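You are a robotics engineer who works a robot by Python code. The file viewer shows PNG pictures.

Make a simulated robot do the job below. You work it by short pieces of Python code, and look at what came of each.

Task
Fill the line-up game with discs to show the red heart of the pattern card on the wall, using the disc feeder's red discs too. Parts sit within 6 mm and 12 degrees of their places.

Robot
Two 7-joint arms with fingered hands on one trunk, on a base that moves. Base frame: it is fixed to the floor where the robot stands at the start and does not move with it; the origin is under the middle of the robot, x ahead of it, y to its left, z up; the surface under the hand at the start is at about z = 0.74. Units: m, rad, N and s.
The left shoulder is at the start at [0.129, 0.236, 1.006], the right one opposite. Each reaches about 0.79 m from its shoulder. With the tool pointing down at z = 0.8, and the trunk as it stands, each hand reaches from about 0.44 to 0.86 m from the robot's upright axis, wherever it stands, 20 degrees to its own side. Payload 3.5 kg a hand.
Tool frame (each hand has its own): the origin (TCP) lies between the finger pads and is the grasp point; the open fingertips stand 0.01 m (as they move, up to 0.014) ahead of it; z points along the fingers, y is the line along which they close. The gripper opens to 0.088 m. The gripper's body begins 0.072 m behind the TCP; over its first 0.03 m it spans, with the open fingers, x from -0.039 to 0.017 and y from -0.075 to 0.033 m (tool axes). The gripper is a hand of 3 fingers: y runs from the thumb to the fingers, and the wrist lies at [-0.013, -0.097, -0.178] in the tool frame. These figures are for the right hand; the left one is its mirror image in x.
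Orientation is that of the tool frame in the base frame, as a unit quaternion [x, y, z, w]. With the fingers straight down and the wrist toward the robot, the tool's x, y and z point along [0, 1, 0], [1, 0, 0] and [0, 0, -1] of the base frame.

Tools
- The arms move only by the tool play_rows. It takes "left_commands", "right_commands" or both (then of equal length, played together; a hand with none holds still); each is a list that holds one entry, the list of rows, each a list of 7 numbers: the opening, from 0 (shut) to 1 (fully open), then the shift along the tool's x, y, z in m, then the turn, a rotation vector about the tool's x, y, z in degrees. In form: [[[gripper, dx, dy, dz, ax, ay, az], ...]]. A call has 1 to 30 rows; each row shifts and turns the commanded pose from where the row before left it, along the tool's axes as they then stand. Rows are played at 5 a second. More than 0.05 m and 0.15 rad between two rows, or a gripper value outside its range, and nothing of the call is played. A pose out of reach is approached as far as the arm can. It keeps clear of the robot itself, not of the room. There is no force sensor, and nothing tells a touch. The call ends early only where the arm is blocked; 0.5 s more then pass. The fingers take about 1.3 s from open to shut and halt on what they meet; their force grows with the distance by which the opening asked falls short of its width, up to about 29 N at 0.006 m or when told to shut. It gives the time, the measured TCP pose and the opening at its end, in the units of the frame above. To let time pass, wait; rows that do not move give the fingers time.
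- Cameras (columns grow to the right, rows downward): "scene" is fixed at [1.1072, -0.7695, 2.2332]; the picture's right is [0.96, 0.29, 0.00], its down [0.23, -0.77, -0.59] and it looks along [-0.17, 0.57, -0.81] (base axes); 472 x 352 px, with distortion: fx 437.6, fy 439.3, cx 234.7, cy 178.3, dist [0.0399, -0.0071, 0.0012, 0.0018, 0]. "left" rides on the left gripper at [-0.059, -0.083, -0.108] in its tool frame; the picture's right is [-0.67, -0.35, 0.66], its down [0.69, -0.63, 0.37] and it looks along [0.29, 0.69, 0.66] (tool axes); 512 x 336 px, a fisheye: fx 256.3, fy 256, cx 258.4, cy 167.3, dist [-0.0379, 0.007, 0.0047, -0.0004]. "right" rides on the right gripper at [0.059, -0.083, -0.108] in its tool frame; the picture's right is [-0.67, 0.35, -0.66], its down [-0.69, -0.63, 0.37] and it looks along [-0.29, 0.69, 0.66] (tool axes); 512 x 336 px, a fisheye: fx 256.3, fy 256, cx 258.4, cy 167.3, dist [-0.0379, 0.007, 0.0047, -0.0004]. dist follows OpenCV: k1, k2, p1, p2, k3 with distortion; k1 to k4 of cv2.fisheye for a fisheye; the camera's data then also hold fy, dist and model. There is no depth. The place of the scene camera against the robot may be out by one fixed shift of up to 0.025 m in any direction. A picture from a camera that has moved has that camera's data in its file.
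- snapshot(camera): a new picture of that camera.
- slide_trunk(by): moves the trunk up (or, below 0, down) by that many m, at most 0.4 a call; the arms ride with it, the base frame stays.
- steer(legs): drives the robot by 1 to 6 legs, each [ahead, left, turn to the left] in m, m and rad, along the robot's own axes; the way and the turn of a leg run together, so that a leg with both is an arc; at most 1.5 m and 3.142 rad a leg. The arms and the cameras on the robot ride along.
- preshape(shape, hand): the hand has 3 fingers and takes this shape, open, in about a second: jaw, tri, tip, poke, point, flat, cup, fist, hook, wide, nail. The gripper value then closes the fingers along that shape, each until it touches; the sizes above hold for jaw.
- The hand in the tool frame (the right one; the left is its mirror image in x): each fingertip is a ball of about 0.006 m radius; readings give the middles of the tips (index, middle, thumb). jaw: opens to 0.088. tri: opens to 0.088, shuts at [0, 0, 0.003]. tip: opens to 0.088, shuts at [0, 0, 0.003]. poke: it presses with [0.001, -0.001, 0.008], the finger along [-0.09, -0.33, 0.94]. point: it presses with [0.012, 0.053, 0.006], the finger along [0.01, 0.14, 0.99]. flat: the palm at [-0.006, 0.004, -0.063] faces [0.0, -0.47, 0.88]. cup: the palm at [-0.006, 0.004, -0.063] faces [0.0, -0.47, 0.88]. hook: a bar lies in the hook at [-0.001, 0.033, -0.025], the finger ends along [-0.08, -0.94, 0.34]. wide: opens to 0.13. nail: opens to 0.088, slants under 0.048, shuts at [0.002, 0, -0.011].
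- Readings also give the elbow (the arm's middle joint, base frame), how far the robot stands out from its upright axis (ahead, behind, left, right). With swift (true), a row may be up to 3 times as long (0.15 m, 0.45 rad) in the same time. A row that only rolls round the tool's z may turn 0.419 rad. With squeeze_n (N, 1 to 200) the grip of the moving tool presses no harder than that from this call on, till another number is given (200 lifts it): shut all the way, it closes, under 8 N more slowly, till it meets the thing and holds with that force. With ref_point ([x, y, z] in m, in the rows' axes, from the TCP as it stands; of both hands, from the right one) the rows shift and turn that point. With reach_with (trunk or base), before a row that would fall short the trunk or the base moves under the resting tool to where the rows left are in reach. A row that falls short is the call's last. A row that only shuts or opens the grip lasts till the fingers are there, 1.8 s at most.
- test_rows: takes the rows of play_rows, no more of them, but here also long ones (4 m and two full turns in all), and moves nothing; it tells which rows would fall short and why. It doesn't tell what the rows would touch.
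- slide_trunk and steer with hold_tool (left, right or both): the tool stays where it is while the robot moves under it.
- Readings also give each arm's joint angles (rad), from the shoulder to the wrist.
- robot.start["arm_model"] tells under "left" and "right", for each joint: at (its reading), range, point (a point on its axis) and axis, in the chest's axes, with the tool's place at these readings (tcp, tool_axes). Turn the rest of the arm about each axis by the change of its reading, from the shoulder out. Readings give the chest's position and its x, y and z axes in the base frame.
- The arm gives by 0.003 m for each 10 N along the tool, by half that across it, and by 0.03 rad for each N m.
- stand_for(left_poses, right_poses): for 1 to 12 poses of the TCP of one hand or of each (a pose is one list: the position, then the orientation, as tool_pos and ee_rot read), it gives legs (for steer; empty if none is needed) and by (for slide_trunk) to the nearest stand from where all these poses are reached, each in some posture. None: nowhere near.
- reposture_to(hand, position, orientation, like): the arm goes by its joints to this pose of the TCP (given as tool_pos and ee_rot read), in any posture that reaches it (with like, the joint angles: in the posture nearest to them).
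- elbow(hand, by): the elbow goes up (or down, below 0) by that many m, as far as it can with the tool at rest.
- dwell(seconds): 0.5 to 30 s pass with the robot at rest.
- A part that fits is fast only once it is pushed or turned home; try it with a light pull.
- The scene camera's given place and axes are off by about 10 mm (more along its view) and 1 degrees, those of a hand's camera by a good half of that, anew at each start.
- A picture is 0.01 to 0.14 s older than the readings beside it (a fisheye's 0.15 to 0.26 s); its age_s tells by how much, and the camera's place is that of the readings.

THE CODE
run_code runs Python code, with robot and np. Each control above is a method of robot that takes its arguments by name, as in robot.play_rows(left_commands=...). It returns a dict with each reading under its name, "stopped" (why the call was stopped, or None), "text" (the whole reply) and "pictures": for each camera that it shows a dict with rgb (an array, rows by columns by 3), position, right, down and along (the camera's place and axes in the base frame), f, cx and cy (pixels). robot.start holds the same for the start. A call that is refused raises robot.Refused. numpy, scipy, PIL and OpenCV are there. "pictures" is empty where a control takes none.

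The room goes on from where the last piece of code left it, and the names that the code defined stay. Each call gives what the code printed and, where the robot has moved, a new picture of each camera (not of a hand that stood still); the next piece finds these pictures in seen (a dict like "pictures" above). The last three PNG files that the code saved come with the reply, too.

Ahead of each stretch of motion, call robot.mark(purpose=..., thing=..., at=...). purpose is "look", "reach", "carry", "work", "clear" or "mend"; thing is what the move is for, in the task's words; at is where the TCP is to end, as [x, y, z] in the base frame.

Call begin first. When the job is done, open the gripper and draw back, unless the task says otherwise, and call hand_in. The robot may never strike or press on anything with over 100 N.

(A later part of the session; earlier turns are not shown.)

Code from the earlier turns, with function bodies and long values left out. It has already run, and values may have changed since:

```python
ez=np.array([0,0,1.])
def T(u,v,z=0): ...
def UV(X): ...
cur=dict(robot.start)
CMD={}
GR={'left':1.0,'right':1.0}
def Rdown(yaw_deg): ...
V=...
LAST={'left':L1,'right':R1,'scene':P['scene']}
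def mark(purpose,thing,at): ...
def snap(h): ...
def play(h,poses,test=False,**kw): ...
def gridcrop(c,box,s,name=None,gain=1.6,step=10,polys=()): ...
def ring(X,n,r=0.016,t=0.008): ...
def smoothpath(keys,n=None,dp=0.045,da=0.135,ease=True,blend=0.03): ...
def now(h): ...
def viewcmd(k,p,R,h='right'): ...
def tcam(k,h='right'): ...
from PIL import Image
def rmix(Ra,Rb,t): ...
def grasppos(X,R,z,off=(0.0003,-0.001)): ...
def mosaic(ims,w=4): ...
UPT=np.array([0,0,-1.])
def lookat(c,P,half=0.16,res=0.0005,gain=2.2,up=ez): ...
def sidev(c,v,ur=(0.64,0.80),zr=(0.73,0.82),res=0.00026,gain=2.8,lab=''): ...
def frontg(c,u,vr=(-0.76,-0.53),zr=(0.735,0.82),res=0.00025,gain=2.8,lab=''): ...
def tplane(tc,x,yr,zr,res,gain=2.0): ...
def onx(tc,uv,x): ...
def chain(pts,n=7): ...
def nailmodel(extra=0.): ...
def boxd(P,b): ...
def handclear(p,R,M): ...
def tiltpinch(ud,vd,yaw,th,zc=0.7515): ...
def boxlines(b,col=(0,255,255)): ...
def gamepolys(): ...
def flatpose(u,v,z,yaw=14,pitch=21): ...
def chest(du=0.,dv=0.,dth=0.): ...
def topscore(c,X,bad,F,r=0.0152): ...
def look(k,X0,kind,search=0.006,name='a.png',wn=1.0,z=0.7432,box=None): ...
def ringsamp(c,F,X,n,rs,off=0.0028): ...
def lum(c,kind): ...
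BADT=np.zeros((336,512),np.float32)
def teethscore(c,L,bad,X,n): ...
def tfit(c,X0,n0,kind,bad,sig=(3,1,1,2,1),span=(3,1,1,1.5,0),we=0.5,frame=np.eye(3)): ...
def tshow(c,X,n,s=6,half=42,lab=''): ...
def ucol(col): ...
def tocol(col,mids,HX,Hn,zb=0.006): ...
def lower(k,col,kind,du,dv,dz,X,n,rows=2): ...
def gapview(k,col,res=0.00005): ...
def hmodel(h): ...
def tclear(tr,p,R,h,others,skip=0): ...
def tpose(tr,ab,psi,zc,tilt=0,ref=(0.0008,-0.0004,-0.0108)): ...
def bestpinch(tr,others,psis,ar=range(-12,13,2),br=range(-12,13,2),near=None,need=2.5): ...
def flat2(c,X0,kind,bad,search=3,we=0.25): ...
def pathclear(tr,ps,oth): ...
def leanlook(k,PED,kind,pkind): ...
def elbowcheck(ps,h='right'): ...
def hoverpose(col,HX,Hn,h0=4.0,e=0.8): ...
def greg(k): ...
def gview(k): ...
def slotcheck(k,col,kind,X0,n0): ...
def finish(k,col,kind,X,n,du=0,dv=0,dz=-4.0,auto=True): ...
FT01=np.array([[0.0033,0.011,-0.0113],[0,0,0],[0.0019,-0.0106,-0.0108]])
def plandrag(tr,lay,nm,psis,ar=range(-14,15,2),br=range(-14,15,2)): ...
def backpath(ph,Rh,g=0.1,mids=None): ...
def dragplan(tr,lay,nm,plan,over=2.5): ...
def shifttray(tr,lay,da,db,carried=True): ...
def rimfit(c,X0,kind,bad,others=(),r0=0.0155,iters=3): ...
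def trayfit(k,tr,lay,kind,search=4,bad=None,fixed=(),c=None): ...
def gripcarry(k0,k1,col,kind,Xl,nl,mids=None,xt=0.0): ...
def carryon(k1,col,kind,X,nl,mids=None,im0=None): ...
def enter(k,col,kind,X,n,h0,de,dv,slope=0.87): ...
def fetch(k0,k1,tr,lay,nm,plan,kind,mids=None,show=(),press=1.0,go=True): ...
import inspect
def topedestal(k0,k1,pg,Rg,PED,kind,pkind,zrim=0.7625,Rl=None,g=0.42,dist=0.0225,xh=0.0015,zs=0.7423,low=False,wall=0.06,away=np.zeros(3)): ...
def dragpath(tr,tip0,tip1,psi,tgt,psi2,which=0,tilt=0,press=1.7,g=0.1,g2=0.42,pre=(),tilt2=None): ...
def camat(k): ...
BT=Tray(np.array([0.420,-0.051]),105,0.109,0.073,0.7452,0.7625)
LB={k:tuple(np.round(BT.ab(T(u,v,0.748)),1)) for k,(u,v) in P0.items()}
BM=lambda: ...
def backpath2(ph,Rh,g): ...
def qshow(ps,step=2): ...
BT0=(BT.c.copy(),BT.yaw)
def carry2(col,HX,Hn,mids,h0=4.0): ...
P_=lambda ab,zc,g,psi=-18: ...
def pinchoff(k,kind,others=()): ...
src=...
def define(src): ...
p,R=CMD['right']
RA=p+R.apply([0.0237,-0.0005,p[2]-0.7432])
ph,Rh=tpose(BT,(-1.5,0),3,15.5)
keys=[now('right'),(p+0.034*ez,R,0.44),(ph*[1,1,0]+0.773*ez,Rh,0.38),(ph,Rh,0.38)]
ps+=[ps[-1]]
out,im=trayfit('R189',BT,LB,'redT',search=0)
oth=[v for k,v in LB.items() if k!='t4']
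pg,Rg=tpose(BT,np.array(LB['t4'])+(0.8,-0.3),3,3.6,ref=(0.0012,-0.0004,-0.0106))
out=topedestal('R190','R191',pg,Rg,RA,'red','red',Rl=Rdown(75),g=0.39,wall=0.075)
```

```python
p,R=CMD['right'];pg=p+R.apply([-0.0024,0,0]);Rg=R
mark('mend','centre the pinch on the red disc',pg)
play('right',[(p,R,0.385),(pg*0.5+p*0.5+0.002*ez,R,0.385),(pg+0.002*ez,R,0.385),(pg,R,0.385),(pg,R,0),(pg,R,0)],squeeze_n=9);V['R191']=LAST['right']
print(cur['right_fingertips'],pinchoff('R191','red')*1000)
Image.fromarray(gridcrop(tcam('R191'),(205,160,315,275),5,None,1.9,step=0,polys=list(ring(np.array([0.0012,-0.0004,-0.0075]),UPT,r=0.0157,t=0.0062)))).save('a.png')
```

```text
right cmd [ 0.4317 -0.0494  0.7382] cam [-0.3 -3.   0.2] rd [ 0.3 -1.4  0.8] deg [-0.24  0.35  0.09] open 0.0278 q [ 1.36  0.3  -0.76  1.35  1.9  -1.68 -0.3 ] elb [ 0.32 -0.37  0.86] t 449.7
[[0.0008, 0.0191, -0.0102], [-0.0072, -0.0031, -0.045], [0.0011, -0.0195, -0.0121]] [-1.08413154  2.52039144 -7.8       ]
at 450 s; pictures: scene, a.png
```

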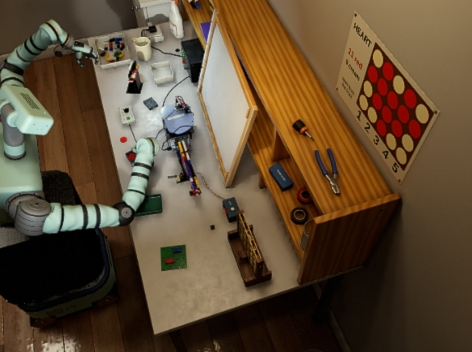

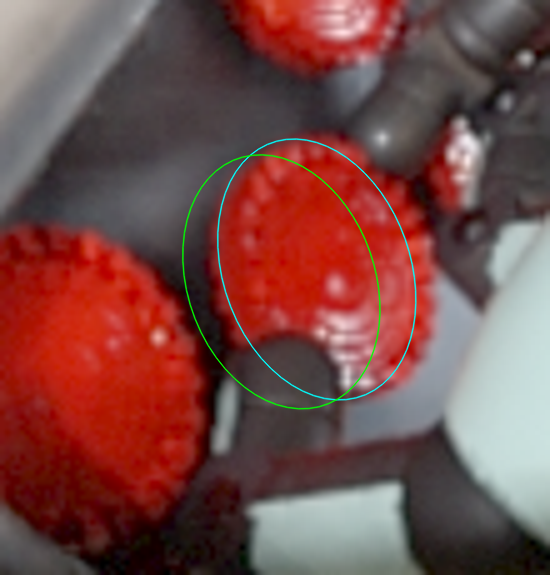

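```python
_po=pinchoff
def pinchoff(k,kind):
    o=_po(k,kind);dz=(o[1]+0.0005)/0.72;return np.array([o[0]+0.52*dz,-0.0005,o[2]-dz])
out=topedestal('R191','R192',pg,Rg,RA,'red','red',Rl=Rdown(75),g=0.39,wall=0.075,held=True)
```

```text
right cmd [ 0.4425 -0.1542  0.7364] cam [ 0.9 -2.8 -1.6] rd [ 0.6 -1.6  1.4] deg [-0.14 -0.04  0.39] open 0.0407 q [ 1.13  0.63 -0.69  1.8   1.6  -1.52  0.22] elb [ 0.28 -0.48  0.84] t 453.2
[[0.0007, 0.0265, -0.0108], [-0.0076, -0.0032, -0.041], [0.0017, -0.0268, -0.0122]]
az 203.1 L 26.1
stand [23.5 -0.3 -6.8] lean [ -1.6  10.4 -10.4] [ 0.22 -0.09  0.97] teeth [  0.1  10.7 -10.4] [ 0.24 -0.08  0.97] 0.15
at 453 s; pictures: scene, right, a.png
```

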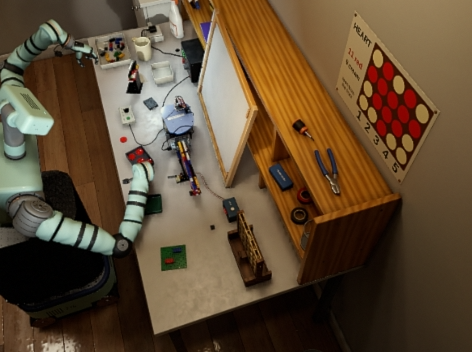

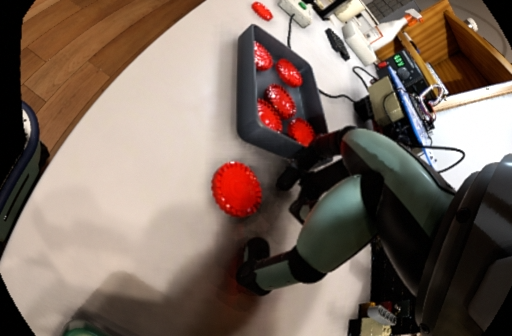

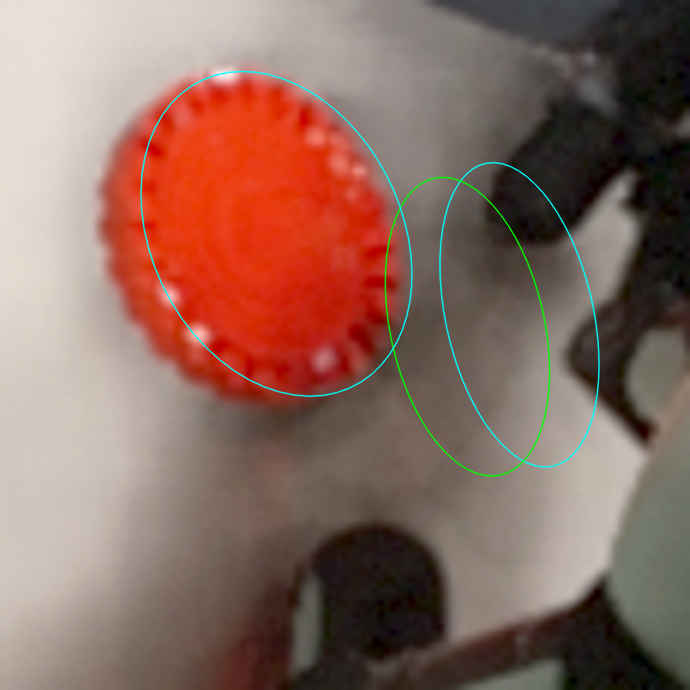

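```python
c=viewcmd('R192',*CMD['right']);out_,im=trayfit('R192',BT,LB,'redT',search=0,c=c);Image.fromarray(im).save('b.png')
ims=[]
for k in('R179','R191','R171','R153'):
    tc=tcam(k);ims.append(gridcrop(tc,(225,160,315,265),6,None,2.3,step=0))
Image.fromarray(mosaic(ims,2)).save('a.png')
```

```text
{'t1': (-30.6, -27.4), 't2': (-34.5, 12.4), 't4': (-10.3, -1.6), 't5': (36.1, -20.9), 't6': (32.8, 18.1)}
at 453 s; pictures: b.png, a.png
```

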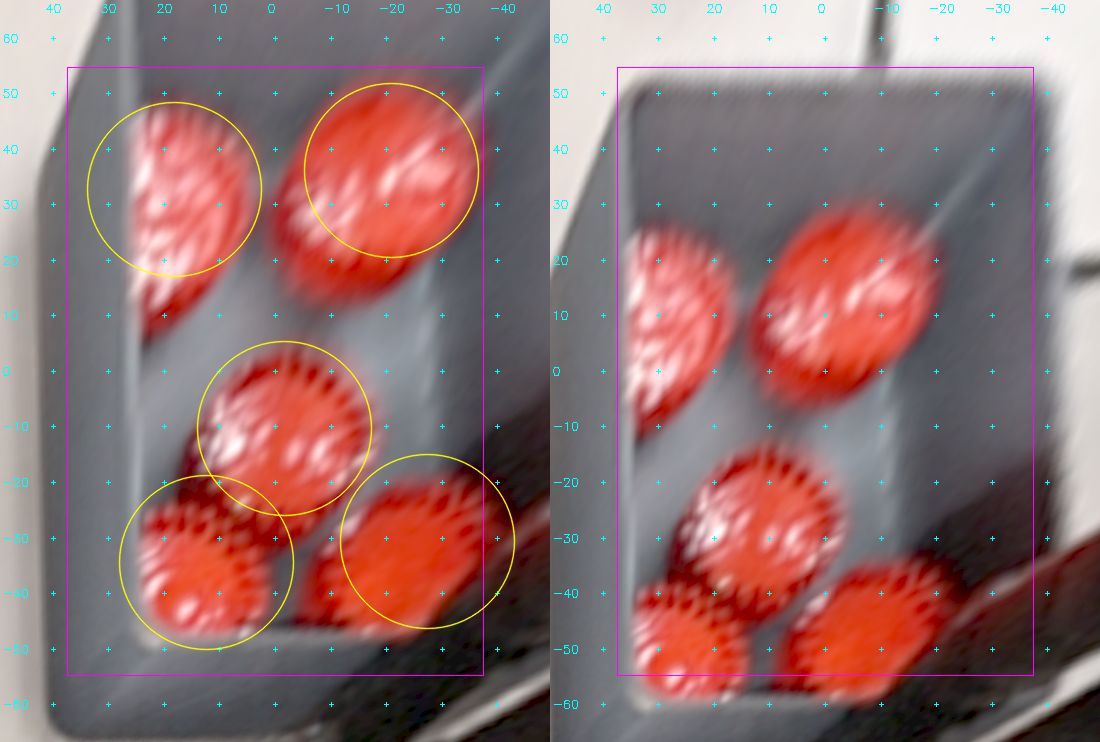

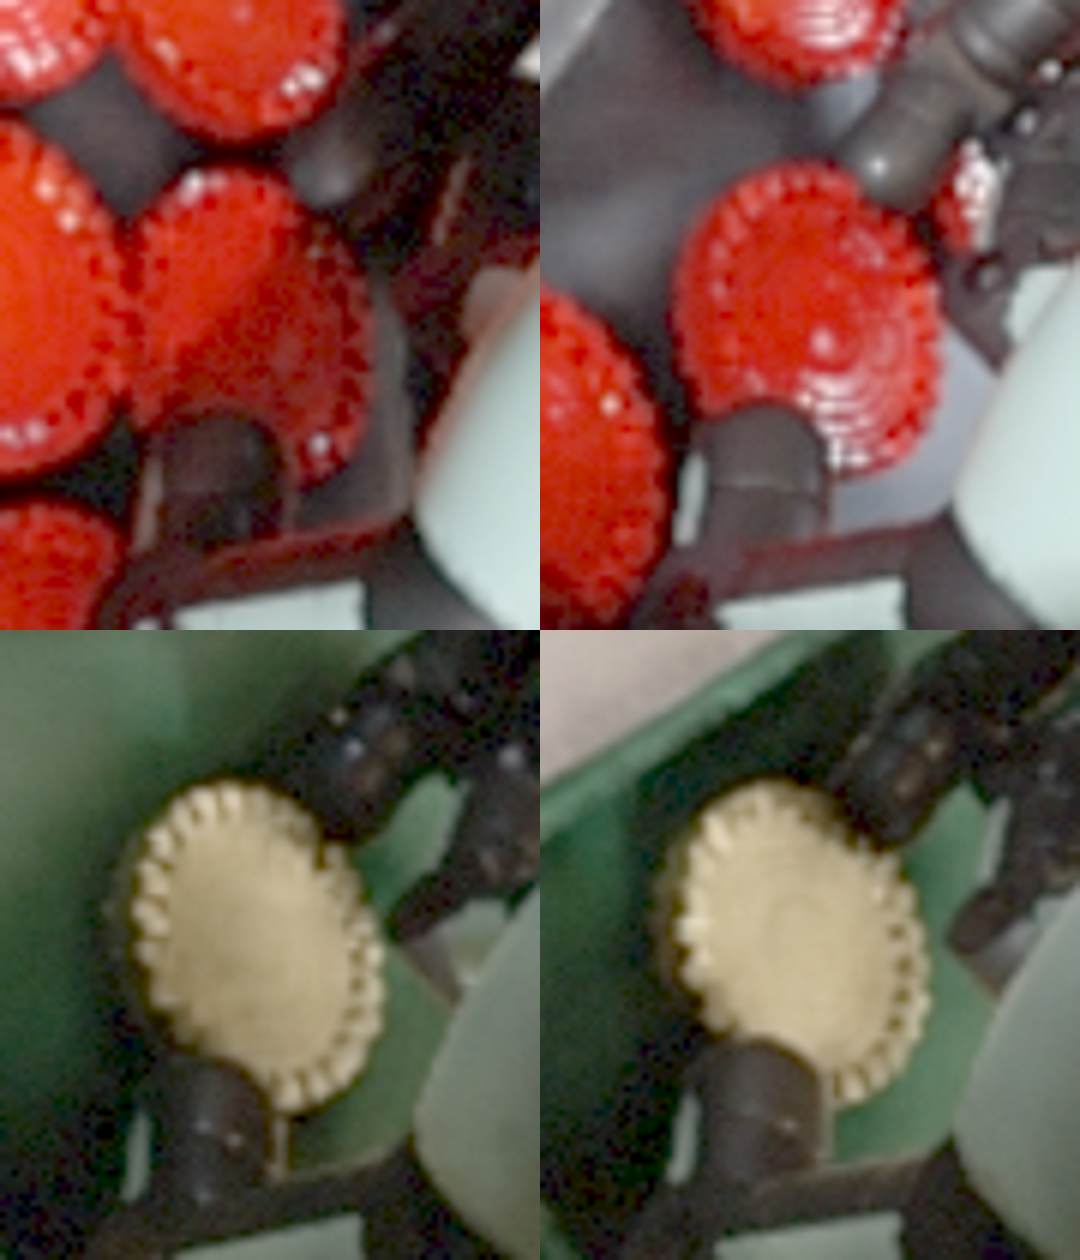

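```python
shifttray(BT,LB,0,-3.0);LB.update(t1=(-32,-21.5),t2=(-34.5,18),t4=(-8,1.7),t5=(38.3,-17),t6=(36,21.3))
p,R=CMD['right'];t0=(-5,1.5)
ph,Rh=tpose(BT,t0,0,22,4,FT01[0])
keys=[now('right'),(p+0.034*ez,R,0.36),(ph*[1,1,0]+0.773*ez,Rh,0.1),(ph,Rh,0.1)]
pa=smoothpath(keys,dp=0.035,blend=0.012)
sv=(CMD['right'],GR['right']);CMD['right']=(ph,Rh);GR['right']=0.12
pb=dragpath(BT,t0,(8,0.5),0,(2,0.5),2,0,4,press=1.5,g2=0.39);CMD['right'],GR['right']=sv
ps=pa+pb;print(len(ps),pathclear(BT,pb,[]))
mark('mend','red disc that slipped back into the tray',pb[-1][0]);play('right',ps,squeeze_n=9);V['R193']=LAST['right'];LB['t4']=(2,0.5)
out,im=trayfit('R193',BT,LB,'redT',search=0);Image.fromarray(im).save('a.png')
```

```text
19 [8.5, 5.1, 4.3, 6.0, 10.3, 16.5, 16.5, 17.9, 13.6, 9.1, 9.1, 9.1]
right cmd [ 0.4301 -0.0457  0.7499] cam [ 0.7 -0.7  0.8] rd [ 0.8 -1.9  2. ] deg [-0.1  -0.03  0.07] open 0.0342 q [ 1.38  0.32 -0.78  1.38  1.9  -1.66 -0.26] elb [ 0.32 -0.37  0.86] t 457.2
few edge points
{'t1': (-31.9, -23.3), 't2': (-36.1, 20.3), 't4': (3.1, 0.6), 't5': (38.3, -17.0), 't6': (35.5, 22.4)}
at 457 s; pictures: scene, right, a.png
```

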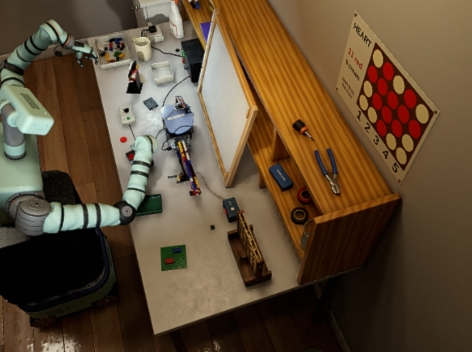

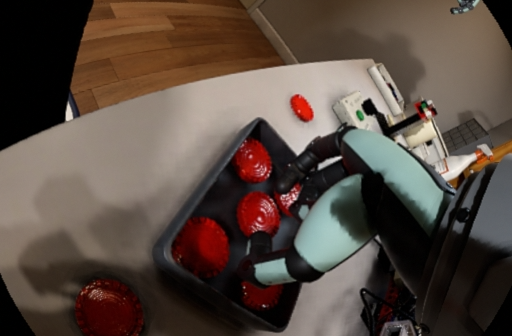

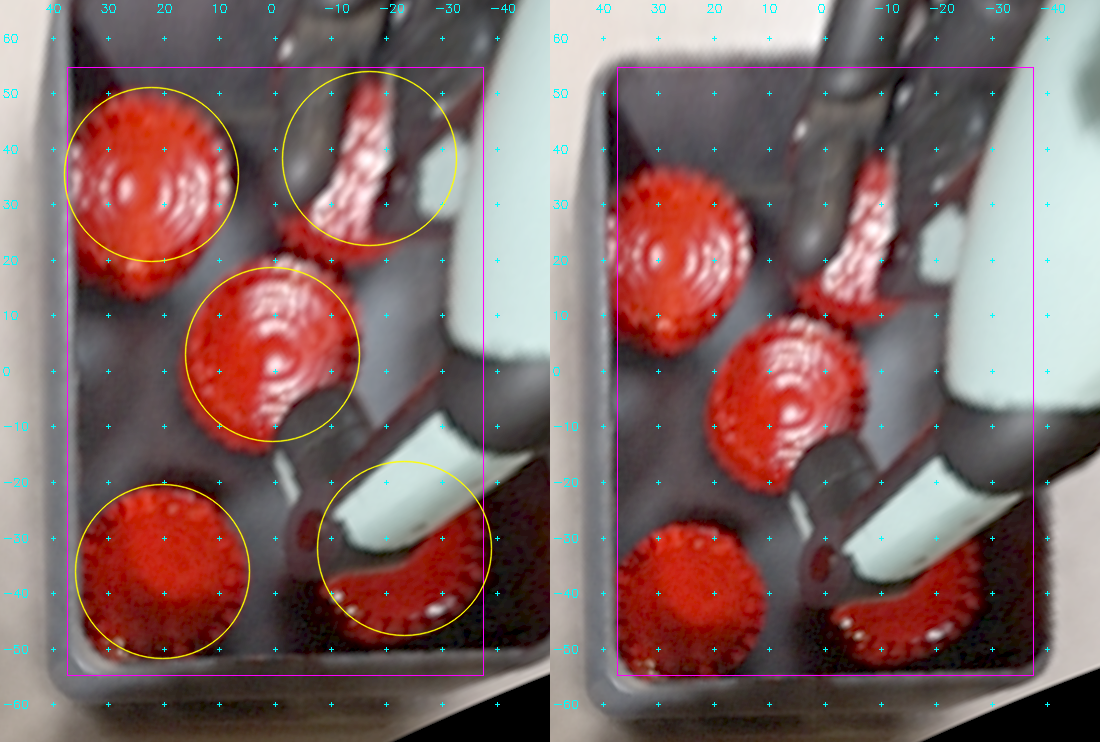

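```python
LB.update(t1=(-32,-22),t2=(-36,20.3),t4=(4.3,0.2),t6=(36,22))
oth=[v for k,v in LB.items() if k!='t4']
print([tclear(BT,*tpose(BT,(3.8,0),3,5.8),h,oth) for h in(23.5,19.8)])
pg,Rg=tpose(BT,(3.8,0),3,4.3,ref=(0.0012,-0.0004,-0.0106));g=0.39
mark('reach','red disc',pg)
play('right',[(pg+0.005*ez,Rg,g),(pg+0.001*ez,Rg,g),(pg,Rg,g),(pg,Rg,0),(pg,Rg,0)],squeeze_n=6);V['R194']=LAST['right'];print(cur['right_fingertips'],pinchoff('R194','red')*1000)
mark('carry','red disc, out of the tray',pg+0.008*ez)
play('right',[(pg+0.008*ez,Rg,0)]);V['R195']=LAST['right'];print(cur['right_fingertips'],pinchoff('R195','red')*1000);V['R195b']=snap('right')
Image.fromarray(mosaic([gridcrop(tcam(k),(225,160,315,265),4,None,2.3,step=0,polys=list(ring(np.array([0.0012,-0.0004,-0.0075]),UPT,r=0.0157,t=0.0062))) for k in('R194','R195','R195b')],3)).save('a.png')
```

```text
[[6.5, 0.1, 2.0, -0.9, -1.1], [9.4, 1.2, 2.8, 0.4, -0.1]]
right cmd [ 0.4304 -0.0437  0.7389] cam [ 0.6 -3.  -0.9] rd [ 0.7 -2.1  1. ] deg [-0.2   0.02  0.01] open 0.0277 q [ 1.37  0.31 -0.79  1.35  1.89 -1.65 -0.3 ] elb [ 0.32 -0.37  0.86] t 459.0
[[0.0029, 0.0192, -0.0113], [-0.0068, -0.0033, -0.0457], [0.0014, -0.0206, -0.0114]] [  0.56069823  -0.5        -10.25750035]
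right cmd [ 0.4304 -0.0437  0.7469] cam [-0.8 -2.3 -0.8] rd [ 0.9 -0.9  0.4] deg [-0.16  0.    0.04] open 0.0271 q [ 1.39  0.31 -0.78  1.36  1.91 -1.66 -0.28] elb [ 0.32 -0.37  0.86] t 459.7
[[0.0029, 0.0192, -0.0113], [-0.0064, -0.0026, -0.0489], [0.0014, -0.0206, -0.0114]] [  0.09227651  -0.5        -11.21512374]
at 460 s; pictures: scene, right, a.png
```

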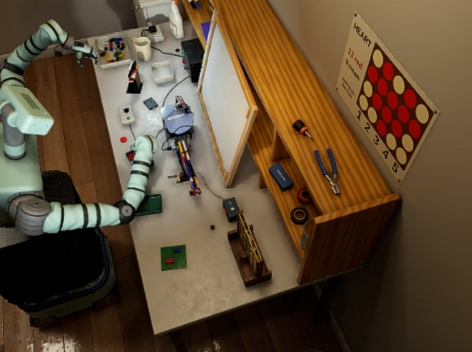

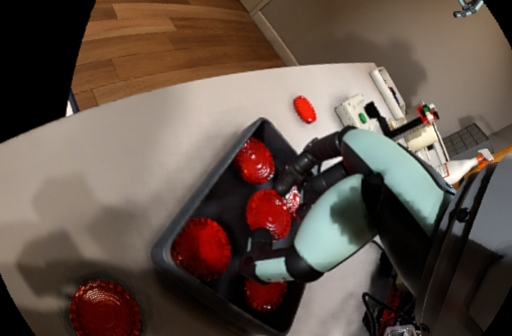

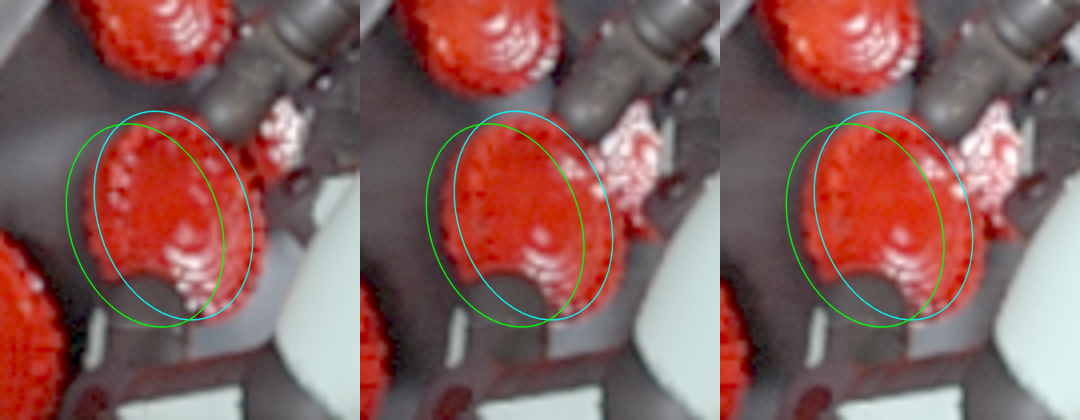

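```python
Rl=Rdown(80);p0,R0=CMD['right'];zs=0.7423
pl=grasppos(RA-Rl.apply([0.0225,0,0]),Rl,zs,(0.0008,-0.0004));L=np.linalg.norm((pl-p0)[:2]);print(L)
at=lambda t,z:((p0+(pl-p0)*t)*[1,1,0]+z*ez,rmix(R0,Rl,t),0)
ps=[at(0.03,0.763),at(0.25,0.768),at(0.52,0.768),at(0.79,0.764),at(0.99,0.750),at(1,zs+0.001),at(1,zs)]
p2=pl+Rl.apply([0.0005,0,0]);p2[2]=0.7364
ps+=[(pl,Rl,0.46),(p2+0.001*ez,Rl,0.46),(p2,Rl,0.46),(p2,Rl,0.46)]
mark('carry','red disc, onto the lying disc for a deeper grip',pl)
r=play('right',ps);V['R196']=LAST['right'];print(cur['right_fingertips']);out=leanlook('R196',RA,'red','red')
```

```text
0.10912816697175913
right cmd [ 0.4422 -0.152   0.7364] cam [-1.  -3.4 -0. ] rd [-0.1 -1.9  2.1] deg [-0.46  0.26  0.05] open 0.0405 q [ 1.15  0.62 -0.69  1.76  1.67 -1.54  0.13] elb [ 0.28 -0.48  0.84] t 462.8
[[0.0002, 0.0259, -0.0108], [-0.0072, -0.003, -0.0403], [0.0013, -0.0277, -0.0106]]
az 182.9 L 21.9
stand [23.6 -0.6 -6.8] lean [  0.3   0.6 -11.1] [ 0.28 -0.01  0.96] teeth [ -0.7   0.3 -11.1] [ 0.27 -0.04  0.96] 0.34
at 463 s; pictures: scene, right, a.png
```

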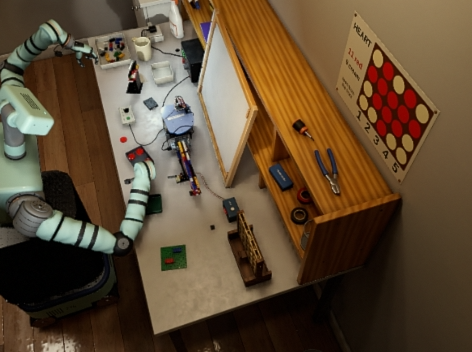

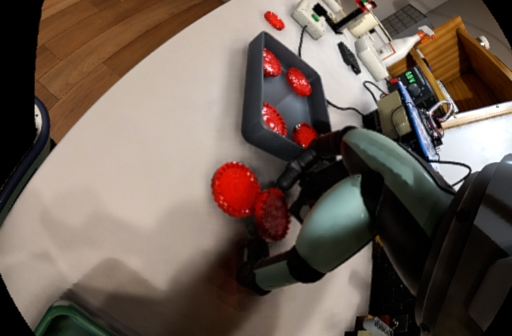

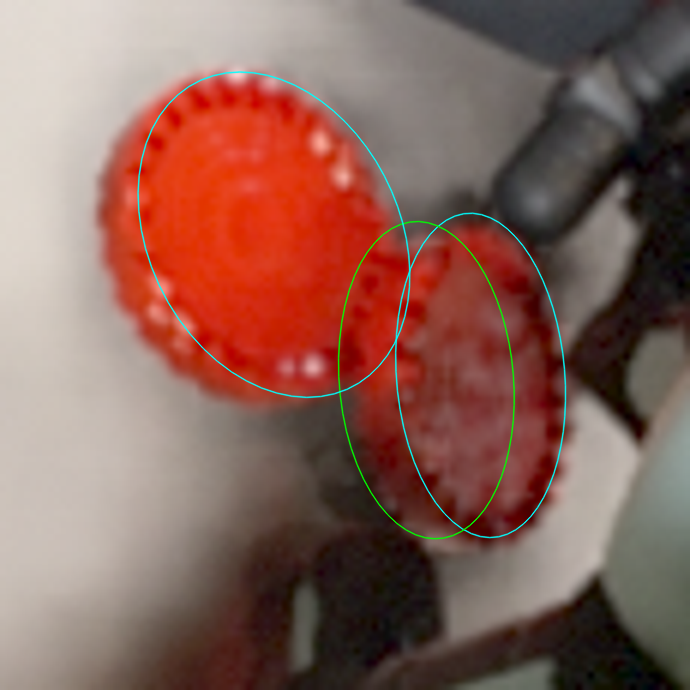

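```python
RA=out[2];LB.pop('t4');Xl=np.array([-0.0008,0.0002,-0.011])
src=inspect.getsource(topedestal).replace("squeeze_n=9","squeeze_n=6").replace("ps=[at(0,pg[2]+0.010,away),at(0,zt-0.003,away)]","ps=[at(0,pg[2]+0.008,away),at(0.002/L,zt-0.005,away)]");define(src)
out2=gripcarry('R197','R198',2,'red',Xl,out[1],xt=0.0003)
```

```text
right cmd [ 0.4434 -0.1518  0.7364] cam [ 0.8 -2.1 -0.3] rd [ 0.3 -1.1  1.3] deg [-0.46  0.25  0.07] open 0.0261 q [ 1.15  0.62 -0.69  1.75  1.67 -1.54  0.13] elb [ 0.28 -0.48  0.84] t 464.7
gripped [ -0.4  -0.3 -10.4] [ 0.26 -0.03  0.97] [[0.0023, 0.0185, -0.0104], [-0.0069, -0.0024, -0.0446], [0.002, -0.0208, -0.0114]] off -2.6
arm axis to table 0.101 at row 22 [ 0.26 -0.48  0.81] end elbow [ 0.3  -0.46  0.85] miss 0.0000 joint room 0.28
right cmd [ 0.7241 -0.6081  0.943 ] cam [ 0.9 -0.5  0.3] rd [0.4 0.1 1.4] deg [-0.2   0.34  0.44] open 0.0258 q [ 1.21  0.48  0.34  1.18 -0.22 -1.08  2.26] elb [ 0.3  -0.46  0.85] t 470.5
R198 disc [-3.   0.9 -8.7] [ 0.23 -0.04  0.97] tips [[1.2, 17.8, -9.1], [0.9, -20.4, -10.4]] | vs slot: bottom [-4.7 -2.8  4. ] tips [-4.1 -0.4 23.8] n [ 1.    0.02 -0.03] tcp-cmd [ 0.1 -2.2  0.3] 22 [-0.4 -0.9 -0.4]
lands at -1.1
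at 471 s; pictures: scene, right, a.png
```

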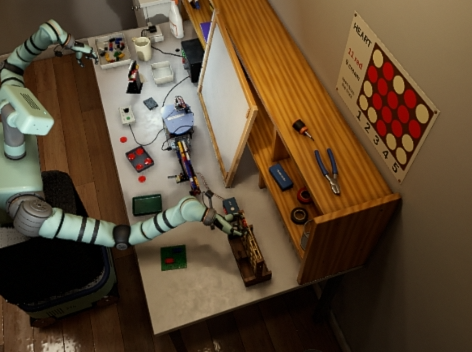

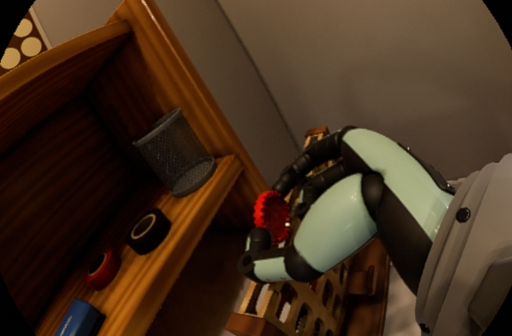

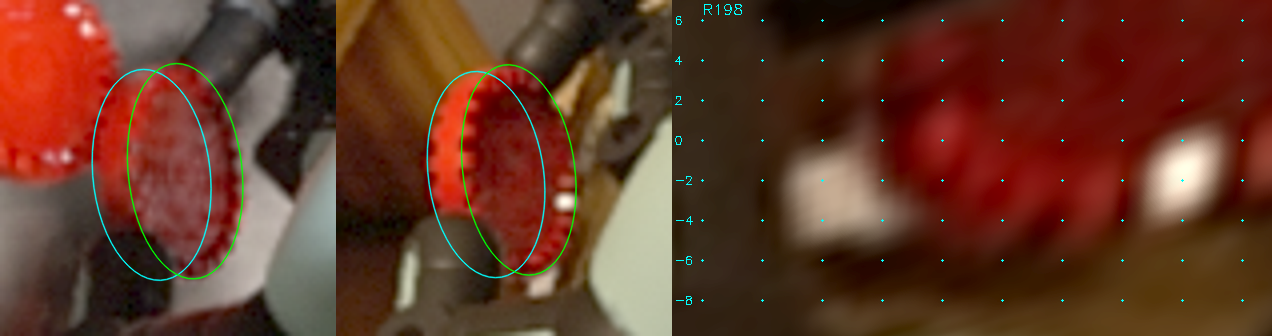

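```python
X,n,bot,tip=out2
res=enter('R199',2,'red',X,n,4.0,2.2,1.0)
```

```text
right cmd [ 0.7305 -0.6071  0.9364] cam [ 1.4 -0.6 -0. ] rd [0.5 0.2 0.9] deg [-0.22  0.33  0.52] open 0.0258 q [ 1.22  0.48  0.32  1.13 -0.26 -1.04  2.28] elb [ 0.3  -0.46  0.86] t 471.5
R199 disc [-3.2  0.3 -9.1] [ 0.23 -0.06  0.97] tips [[1.2, 17.8, -9.1], [1.2, -21.1, -11.9]] | vs slot: bottom [ 2.  -1.  -2.2] tips [ 2.5  1.1 18. ] n [ 1.    0.04 -0.04] tcp-cmd [ 0.9 -2.1  0.8] 21 [ 0.1 -0.7  0.5]
tips, disc, arm gave [ 0.1 -0.2 -0.4] free True
right cmd [ 0.7303 -0.6071  0.9324] cam [ 2.5 -0.1 -0.4] rd [ 1.7 -0.7  1.7] deg [-0.18  0.36  0.47] open 0.0258 q [ 1.22  0.48  0.32  1.12 -0.26 -1.03  2.29] elb [ 0.3  -0.46  0.86] t 472.2
R199f disc [-3.3  0.3 -9.2] [ 0.21 -0.06  0.97] tips [[1.2, 17.8, -9.1], [1.2, -21.1, -11.9]] | vs slot: bottom [ 2.4 -1.  -6.2] tips [ 3.1  1.1 14.2] n [ 1.    0.04 -0.05] tcp-cmd [ 1.8 -2.1  0.9] 25 [-0.2 -0.5  0.4]
tips, disc, arm gave [ 0.  -0.1  0.2] free True
{1: ['c', 'c'], 2: ['c', 'r', 'r'], 3: ['r', 'r', 'r', 'c'], 4: ['c'], 5: ['c', 'c']}
at 474 s; pictures: scene, right, b.png, a.png
```

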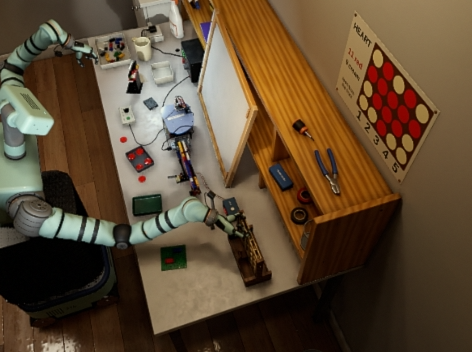

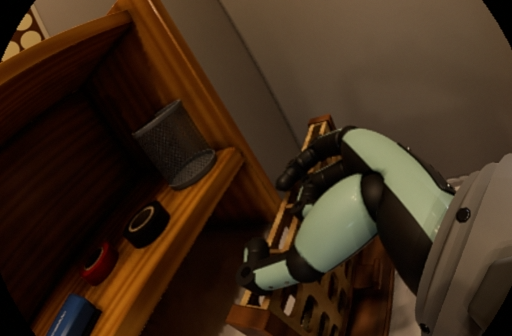

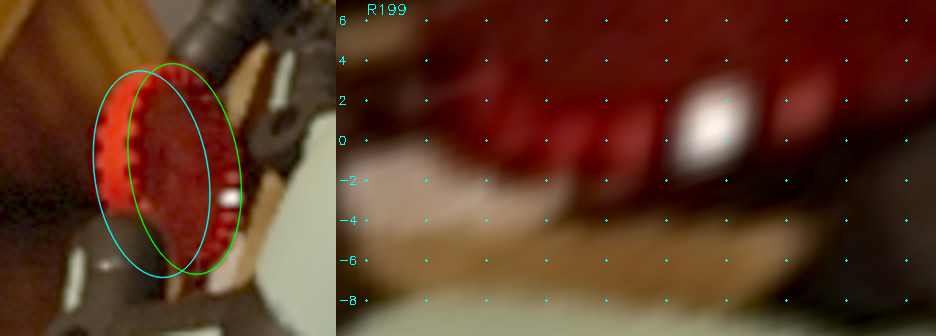

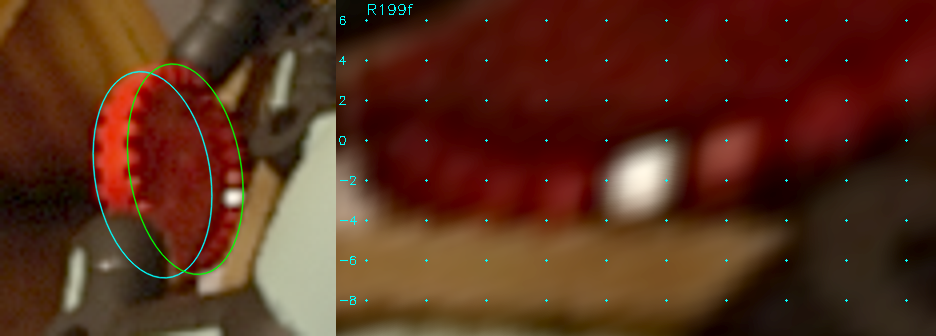

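```python
for nm in LB:
    oth=[v for k,v in LB.items() if k!=nm]
    r_=bestpinch(BT,oth,range(-35,16,5),range(-8,11,2),range(-14,15,2),near=LB[nm],need=2.5);print(nm,[tuple(float(round(x,1)) for x in q) for q in r_[:4]])
print(BT.c,BT0)
```

```text
t1 [(0.1, 1.0, -4.0, -8.0, 15.0), (-0.3, 0.7, -4.0, -4.0, 10.0), (-0.6, 0.4, -4.0, -6.0, 15.0), (-0.7, 0.3, -4.0, -6.0, 10.0)]
t2 [(0.2, 1.2, -4.0, 12.0, -20.0), (0.1, 1.0, -6.0, 12.0, -20.0), (0.0, 1.0, -6.0, 10.0, -20.0), (-0.2, 0.9, -4.0, 6.0, -10.0)]
t5 [(0.6, 1.5, 8.0, -12.0, -20.0), (0.3, 1.3, 8.0, -6.0, -10.0), (0.2, 1.1, 8.0, -10.0, -15.0), (0.1, 1.1, 8.0, -4.0, -5.0)]
t6 [(0.7, 1.7, 8.0, 6.0, 10.0), (0.6, 1.5, 8.0, 8.0, 15.0), (0.4, 1.3, 10.0, 10.0, 15.0), (0.4, 1.3, 10.0, 8.0, 15.0)]
[ 0.43040612 -0.04810816] (array([ 0.4230683 , -0.04738261]), 105)
at 474 s; pictures: none, as the robot has not moved
```

```python
def fetchB(k0,k1,nm,t0,t1,X1,psi,psi2,which,tilt,tilt2=None,press=1.5,g2=0.39,look=False):
    oth=[v for k,v in LB.items() if k!=nm]
    ph,Rh=tpose(BT,t0,psi,26,tilt,FT01[which]);pa=backpath2(ph,Rh,0.1)
    sv=(CMD['right'],GR['right']);CMD['right']=(ph,Rh);GR['right']=0.12
    pb=dragpath(BT,t0,t1,psi,X1,psi2,which,tilt,press=press,g2=g2,tilt2=tilt2);CMD['right'],GR['right']=sv
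    w=pathclear(BT,pb,[]);o=[min(tclear(BT,p,R,6+47*g,oth)[1:]+[99]) for p,R,g in pb];print(len(pa),'walls',w,'discs',o)
    if min(w)<0 or min(o)<0 or elbowcheck(pa)<0.072 or len(pa)>30: print('NOT PLAYED');return
    mark('reach','red disc in the black tray',ph);play('right',pa,squeeze_n=6);V[k0]=LAST['right']
    mark('work','draw a red disc to the middle of the tray',pb[-7][0]);play('right',pb);V[k1]=LAST['right'];LB[nm]=X1
    out,im=trayfit(k1,BT,LB,'redT',search=0);Image.fromarray(im).save('a.png');return out
out=fetchB('R200','R201','t5',(35,-17),(1,-8),(5,-9),-15,-15,0,4)
```

```text
27 walls [4.5, 1.4, 0.5, 1.1, 2.4, 4.3, 6.4, 8.5, 8.5, 10.5, 10.5, 9.1, 9.1, 9.1] discs [20.5, 16.5, 15.4, 14.1, 11.5, 7.9, 4.3, 1.4, 1.4, 5.3, 6.0, 6.5, 6.5, 6.5]
arm axis to table 0.105 at row 1 [ 0.27 -0.48  0.83] end elbow [ 0.32 -0.35  0.87] miss 0.0000 joint room 0.37
right cmd [ 0.4411 -0.0217  0.7607] cam [-2.2 -2.  -0.7] rd [-1.3 -1.2  1.1] deg [-0.18  0.34  0.31] open 0.0086 q [ 1.42  0.26 -0.79  1.4   1.68 -1.63  0.09] elb [ 0.32 -0.35  0.88] t 479.4
right cmd [ 0.4386 -0.0405  0.7499] cam [-1.5 -3.3 -0.1] rd [-0.8 -1.4  0.9] deg [-0.16  0.16  0.2 ] open 0.0335 q [ 1.33  0.33 -0.76  1.49  1.67 -1.57  0.04] elb [ 0.31 -0.38  0.86] t 482.3
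{'t1': (-28.5, -25.5), 't2': (-34.7, 18.2), 't5': (4.5, -7.8), 't6': (36.5, 20.4)}
at 482 s; pictures: scene, right, a.png
```

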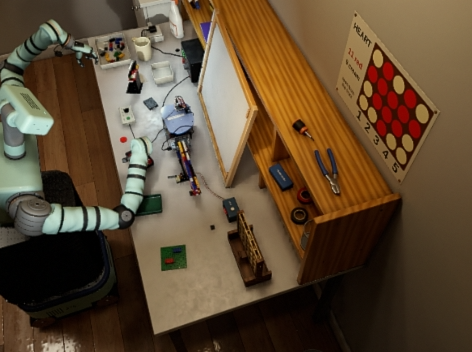

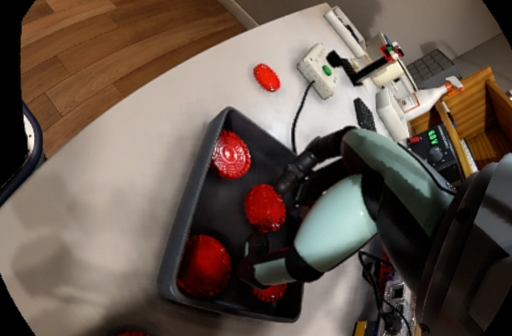

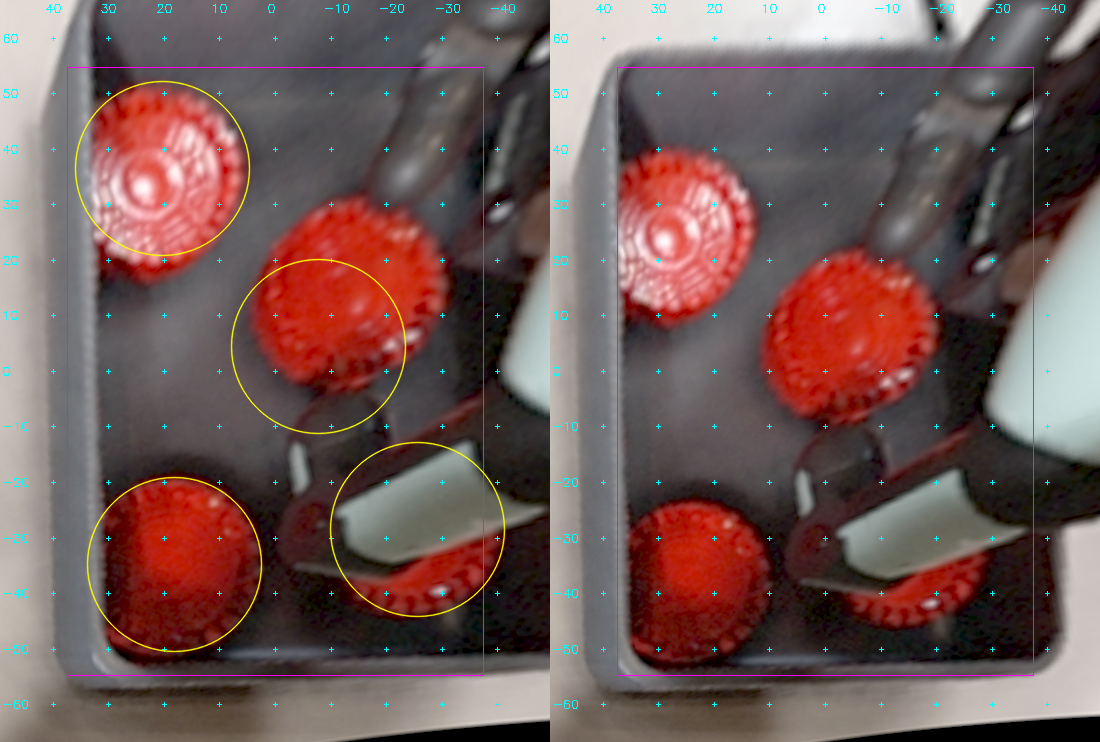

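```python
LB['t5']=(15.5,-15)
out,im=trayfit('R201',BT,LB,'redT',search=0);Image.fromarray(im).save('a.png');LB.update(out);shifttray(BT,LB,1.8,-1.7,carried=False)
oth=[v for k,v in LB.items() if k!='t5']
for psi in(-25,-20,-15,-10):
    d=-1.5*np.array([np.cos(np.radians(psi)),np.sin(np.radians(psi))]);print(psi,[tclear(BT,*tpose(BT,np.array(LB['t5'])+d,psi,5.8),h,oth+[LB['t5']]) for h in(23.5,)])
```

```text
{'t1': (-28.5, -25.5), 't2': (-34.7, 18.2), 't5': (15.6, -15.3), 't6': (36.5, 20.4)}
-25 [[-0.9, 6.5, 2.6, 23.4, 0.8]]
-20 [[-0.3, 3.9, 3.4, 21.6, 0.8]]
-15 [[-1.0, 1.5, 4.8, 19.7, 0.8]]
-10 [[-1.4, -0.6, 7.0, 17.8, 0.8]]
at 482 s; pictures: a.png
```

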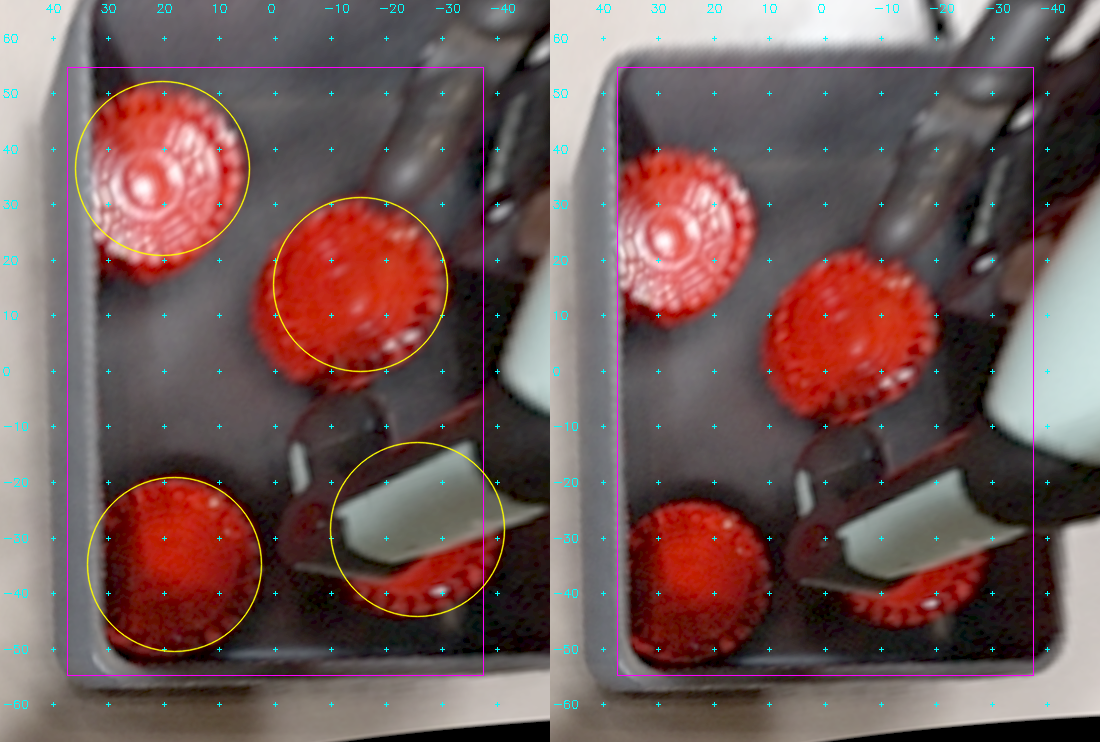

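```python
psi=-20;d=-1.9*np.array([np.cos(np.radians(psi)),np.sin(np.radians(psi))])
pg,Rg=tpose(BT,np.array(LB['t5'])+d,psi,4.3,ref=(0.0014,-0.0004,-0.0106))
out=topedestal('R202','R203',pg,Rg,RA,'red','red',Rl=Rdown(66),g=0.39,wall=0.094)
```

```text
right cmd [ 0.4424 -0.0307  0.7389] cam [-0.9 -2.7  1.1] rd [-0.7 -1.3  1. ] deg [-0.31  0.27  0.54] open 0.0269 q [ 1.32  0.3  -0.78  1.46  1.58 -1.52  0.1 ] elb [ 0.31 -0.37  0.85] t 484.7
[[0.0022, 0.0189, -0.01], [-0.0082, -0.0032, -0.0446], [0.0025, -0.021, -0.0125]] disc at [  1.8  -0.5 -11. ]
right cmd [ 0.4405 -0.1577  0.7364] cam [-0.2 -3.6  0.4] rd [-0.4 -2.   0.8] deg [-0.11  0.13  0.21] open 0.0406 q [ 1.09  0.63 -0.67  1.87  1.48 -1.55  0.42] elb [ 0.27 -0.49  0.83] t 488.0
[[0.0012, 0.0259, -0.0103], [-0.0078, -0.0027, -0.0404], [0.0, -0.0272, -0.0112]]
az 183.6 L 21.3
stand [24.7 -1.6 -6.8] lean [  1.9  -0.2 -11.2] [ 0.28 -0.02  0.96] teeth [  1.8  -1.2 -11. ] [ 0.29 -0.01  0.96] 0.39
at 488 s; pictures: scene, right, a.png
```

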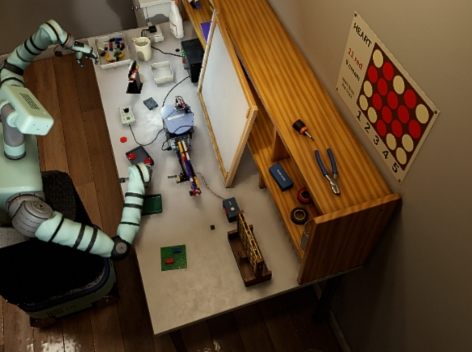

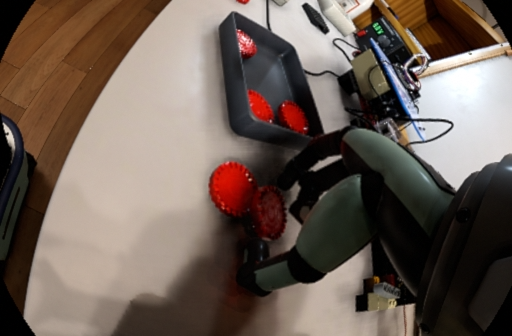

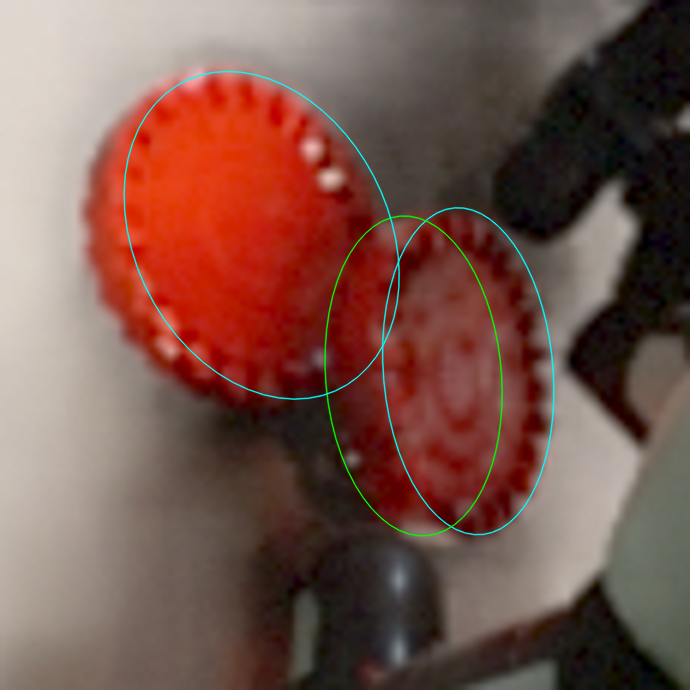

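```python
RA=out[2];LB.pop('t5')
out2=gripcarry('R204','R205',2,'red',out[0],out[1],xt=0.0009)
```

```text
right cmd [ 0.4396 -0.1572  0.7364] cam [-0.1 -2.2 -0.2] rd [-0.1 -0.6  0.8] deg [-0.11  0.14  0.24] open 0.0259 q [ 1.09  0.62 -0.67  1.87  1.48 -1.55  0.42] elb [ 0.27 -0.49  0.83] t 489.9
gripped [ -0.5   0.9 -10.5] [ 0.28 -0.06  0.96] [[0.0012, 0.0176, -0.0098], [-0.0083, -0.0035, -0.0447], [0.0024, -0.021, -0.0107]] off -2.3
arm axis to table 0.098 at row 20 [ 0.26 -0.47  0.81] end elbow [ 0.3  -0.46  0.85] miss 0.0000 joint room 0.27
right cmd [ 0.7241 -0.6082  0.943 ] cam [ 1.1 -0.7 -0.6] rd [1.7 0.9 1.2] deg [-0.1   0.11  0.16] open 0.0264 q [ 1.22  0.47  0.35  1.17 -0.25 -1.07  2.25] elb [ 0.3  -0.46  0.85] t 495.3
R205 disc [-2.2  0.9 -9.6] [ 0.26 -0.04  0.97] tips [[0.7, 17.9, -10.5], [0.8, -20.8, -10.5]] | vs slot: bottom [-4.5 -2.2  4.4] tips [-4.4  0.2 23.1] n [ 1.    0.01 -0.01] tcp-cmd [ 0.5 -1.8 -0.3] 22 [-0.8 -0.7 -0.4]
lands at -0.6
at 495 s; pictures: scene, right, a.png
```

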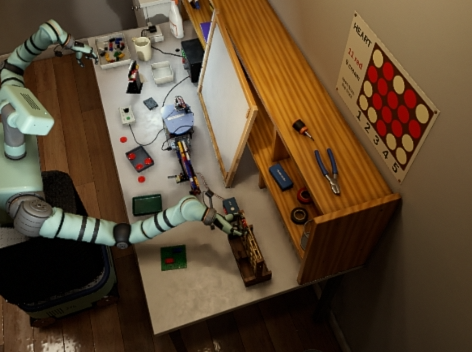

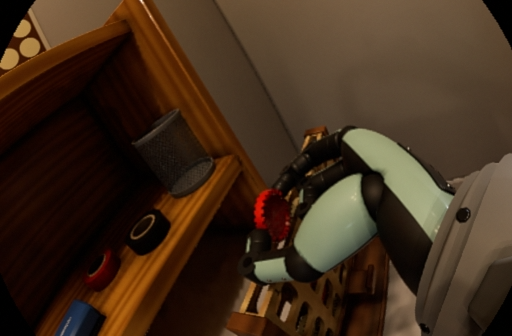

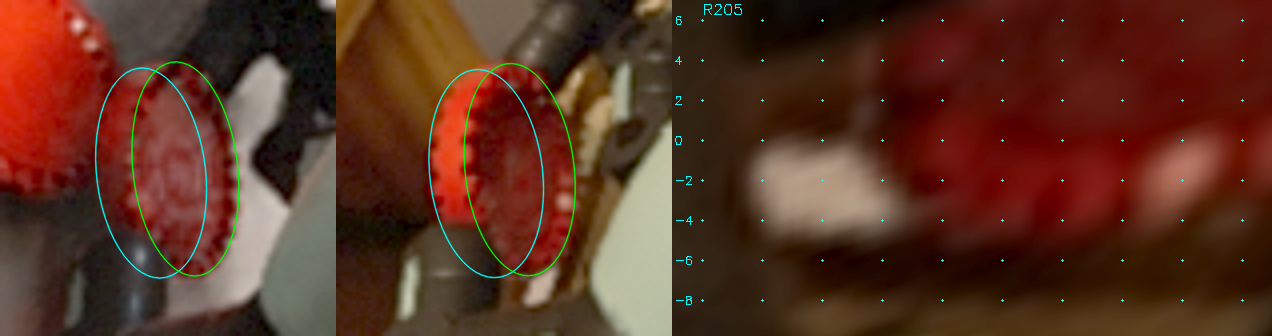

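```python
X,n,bot,tip=out2
res=enter('R206',2,'red',X,n,4.4,2.0,0.8)
```

```text
right cmd [ 0.7306 -0.6074  0.936 ] cam [ 0.9 -1.1 -0.1] rd [2.1 0.  0.5] deg [-0.1   0.05  0.27] open 0.0264 q [ 1.23  0.47  0.35  1.13 -0.28 -1.04  2.27] elb [ 0.3  -0.46  0.85] t 496.6
R206 disc [-2.1  1.5 -9.4] [ 0.28 -0.02  0.96] tips [[0.7, 17.9, -10.5], [0.8, -20.8, -10.5]] | vs slot: bottom [ 3.  -1.7 -2.6] tips [ 2.5  1.4 16.1] n [ 1.   -0.01  0.02] tcp-cmd [ 0.9 -1.4 -0.4] 23 [-0.5  0.3 -0.4]
tips, disc, arm gave [ 0.   0.1 -0.1] free True
right cmd [ 0.7304 -0.6074  0.932 ] cam [-0.3 -1.  -0.3] rd [1.  0.3 1.4] deg [-0.09  0.02  0.28] open 0.0264 q [ 1.22  0.47  0.35  1.13 -0.28 -1.03  2.28] elb [ 0.3  -0.45  0.86] t 497.7
R206f disc [-1.6  0.9 -9.4] [ 0.33 -0.02  0.94] tips [[0.7, 17.9, -10.5], [0.8, -20.8, -10.5]] | vs slot: bottom [ 2.6 -1.5 -6. ] tips [ 1.2  1.  12.2] n [ 1.   -0.02  0.07] tcp-cmd [-0.2 -1.8 -0.3] 26 [-0.4 -0.3 -0.6]
tips, disc, arm gave [0.  0.5 0.4] free True
{1: ['c', 'c'], 2: ['c', 'r', 'r', 'r'], 3: ['r', 'r', 'r', 'c'], 4: ['c'], 5: ['c', 'c']}
at 499 s; pictures: scene, right, b.png, a.png
```

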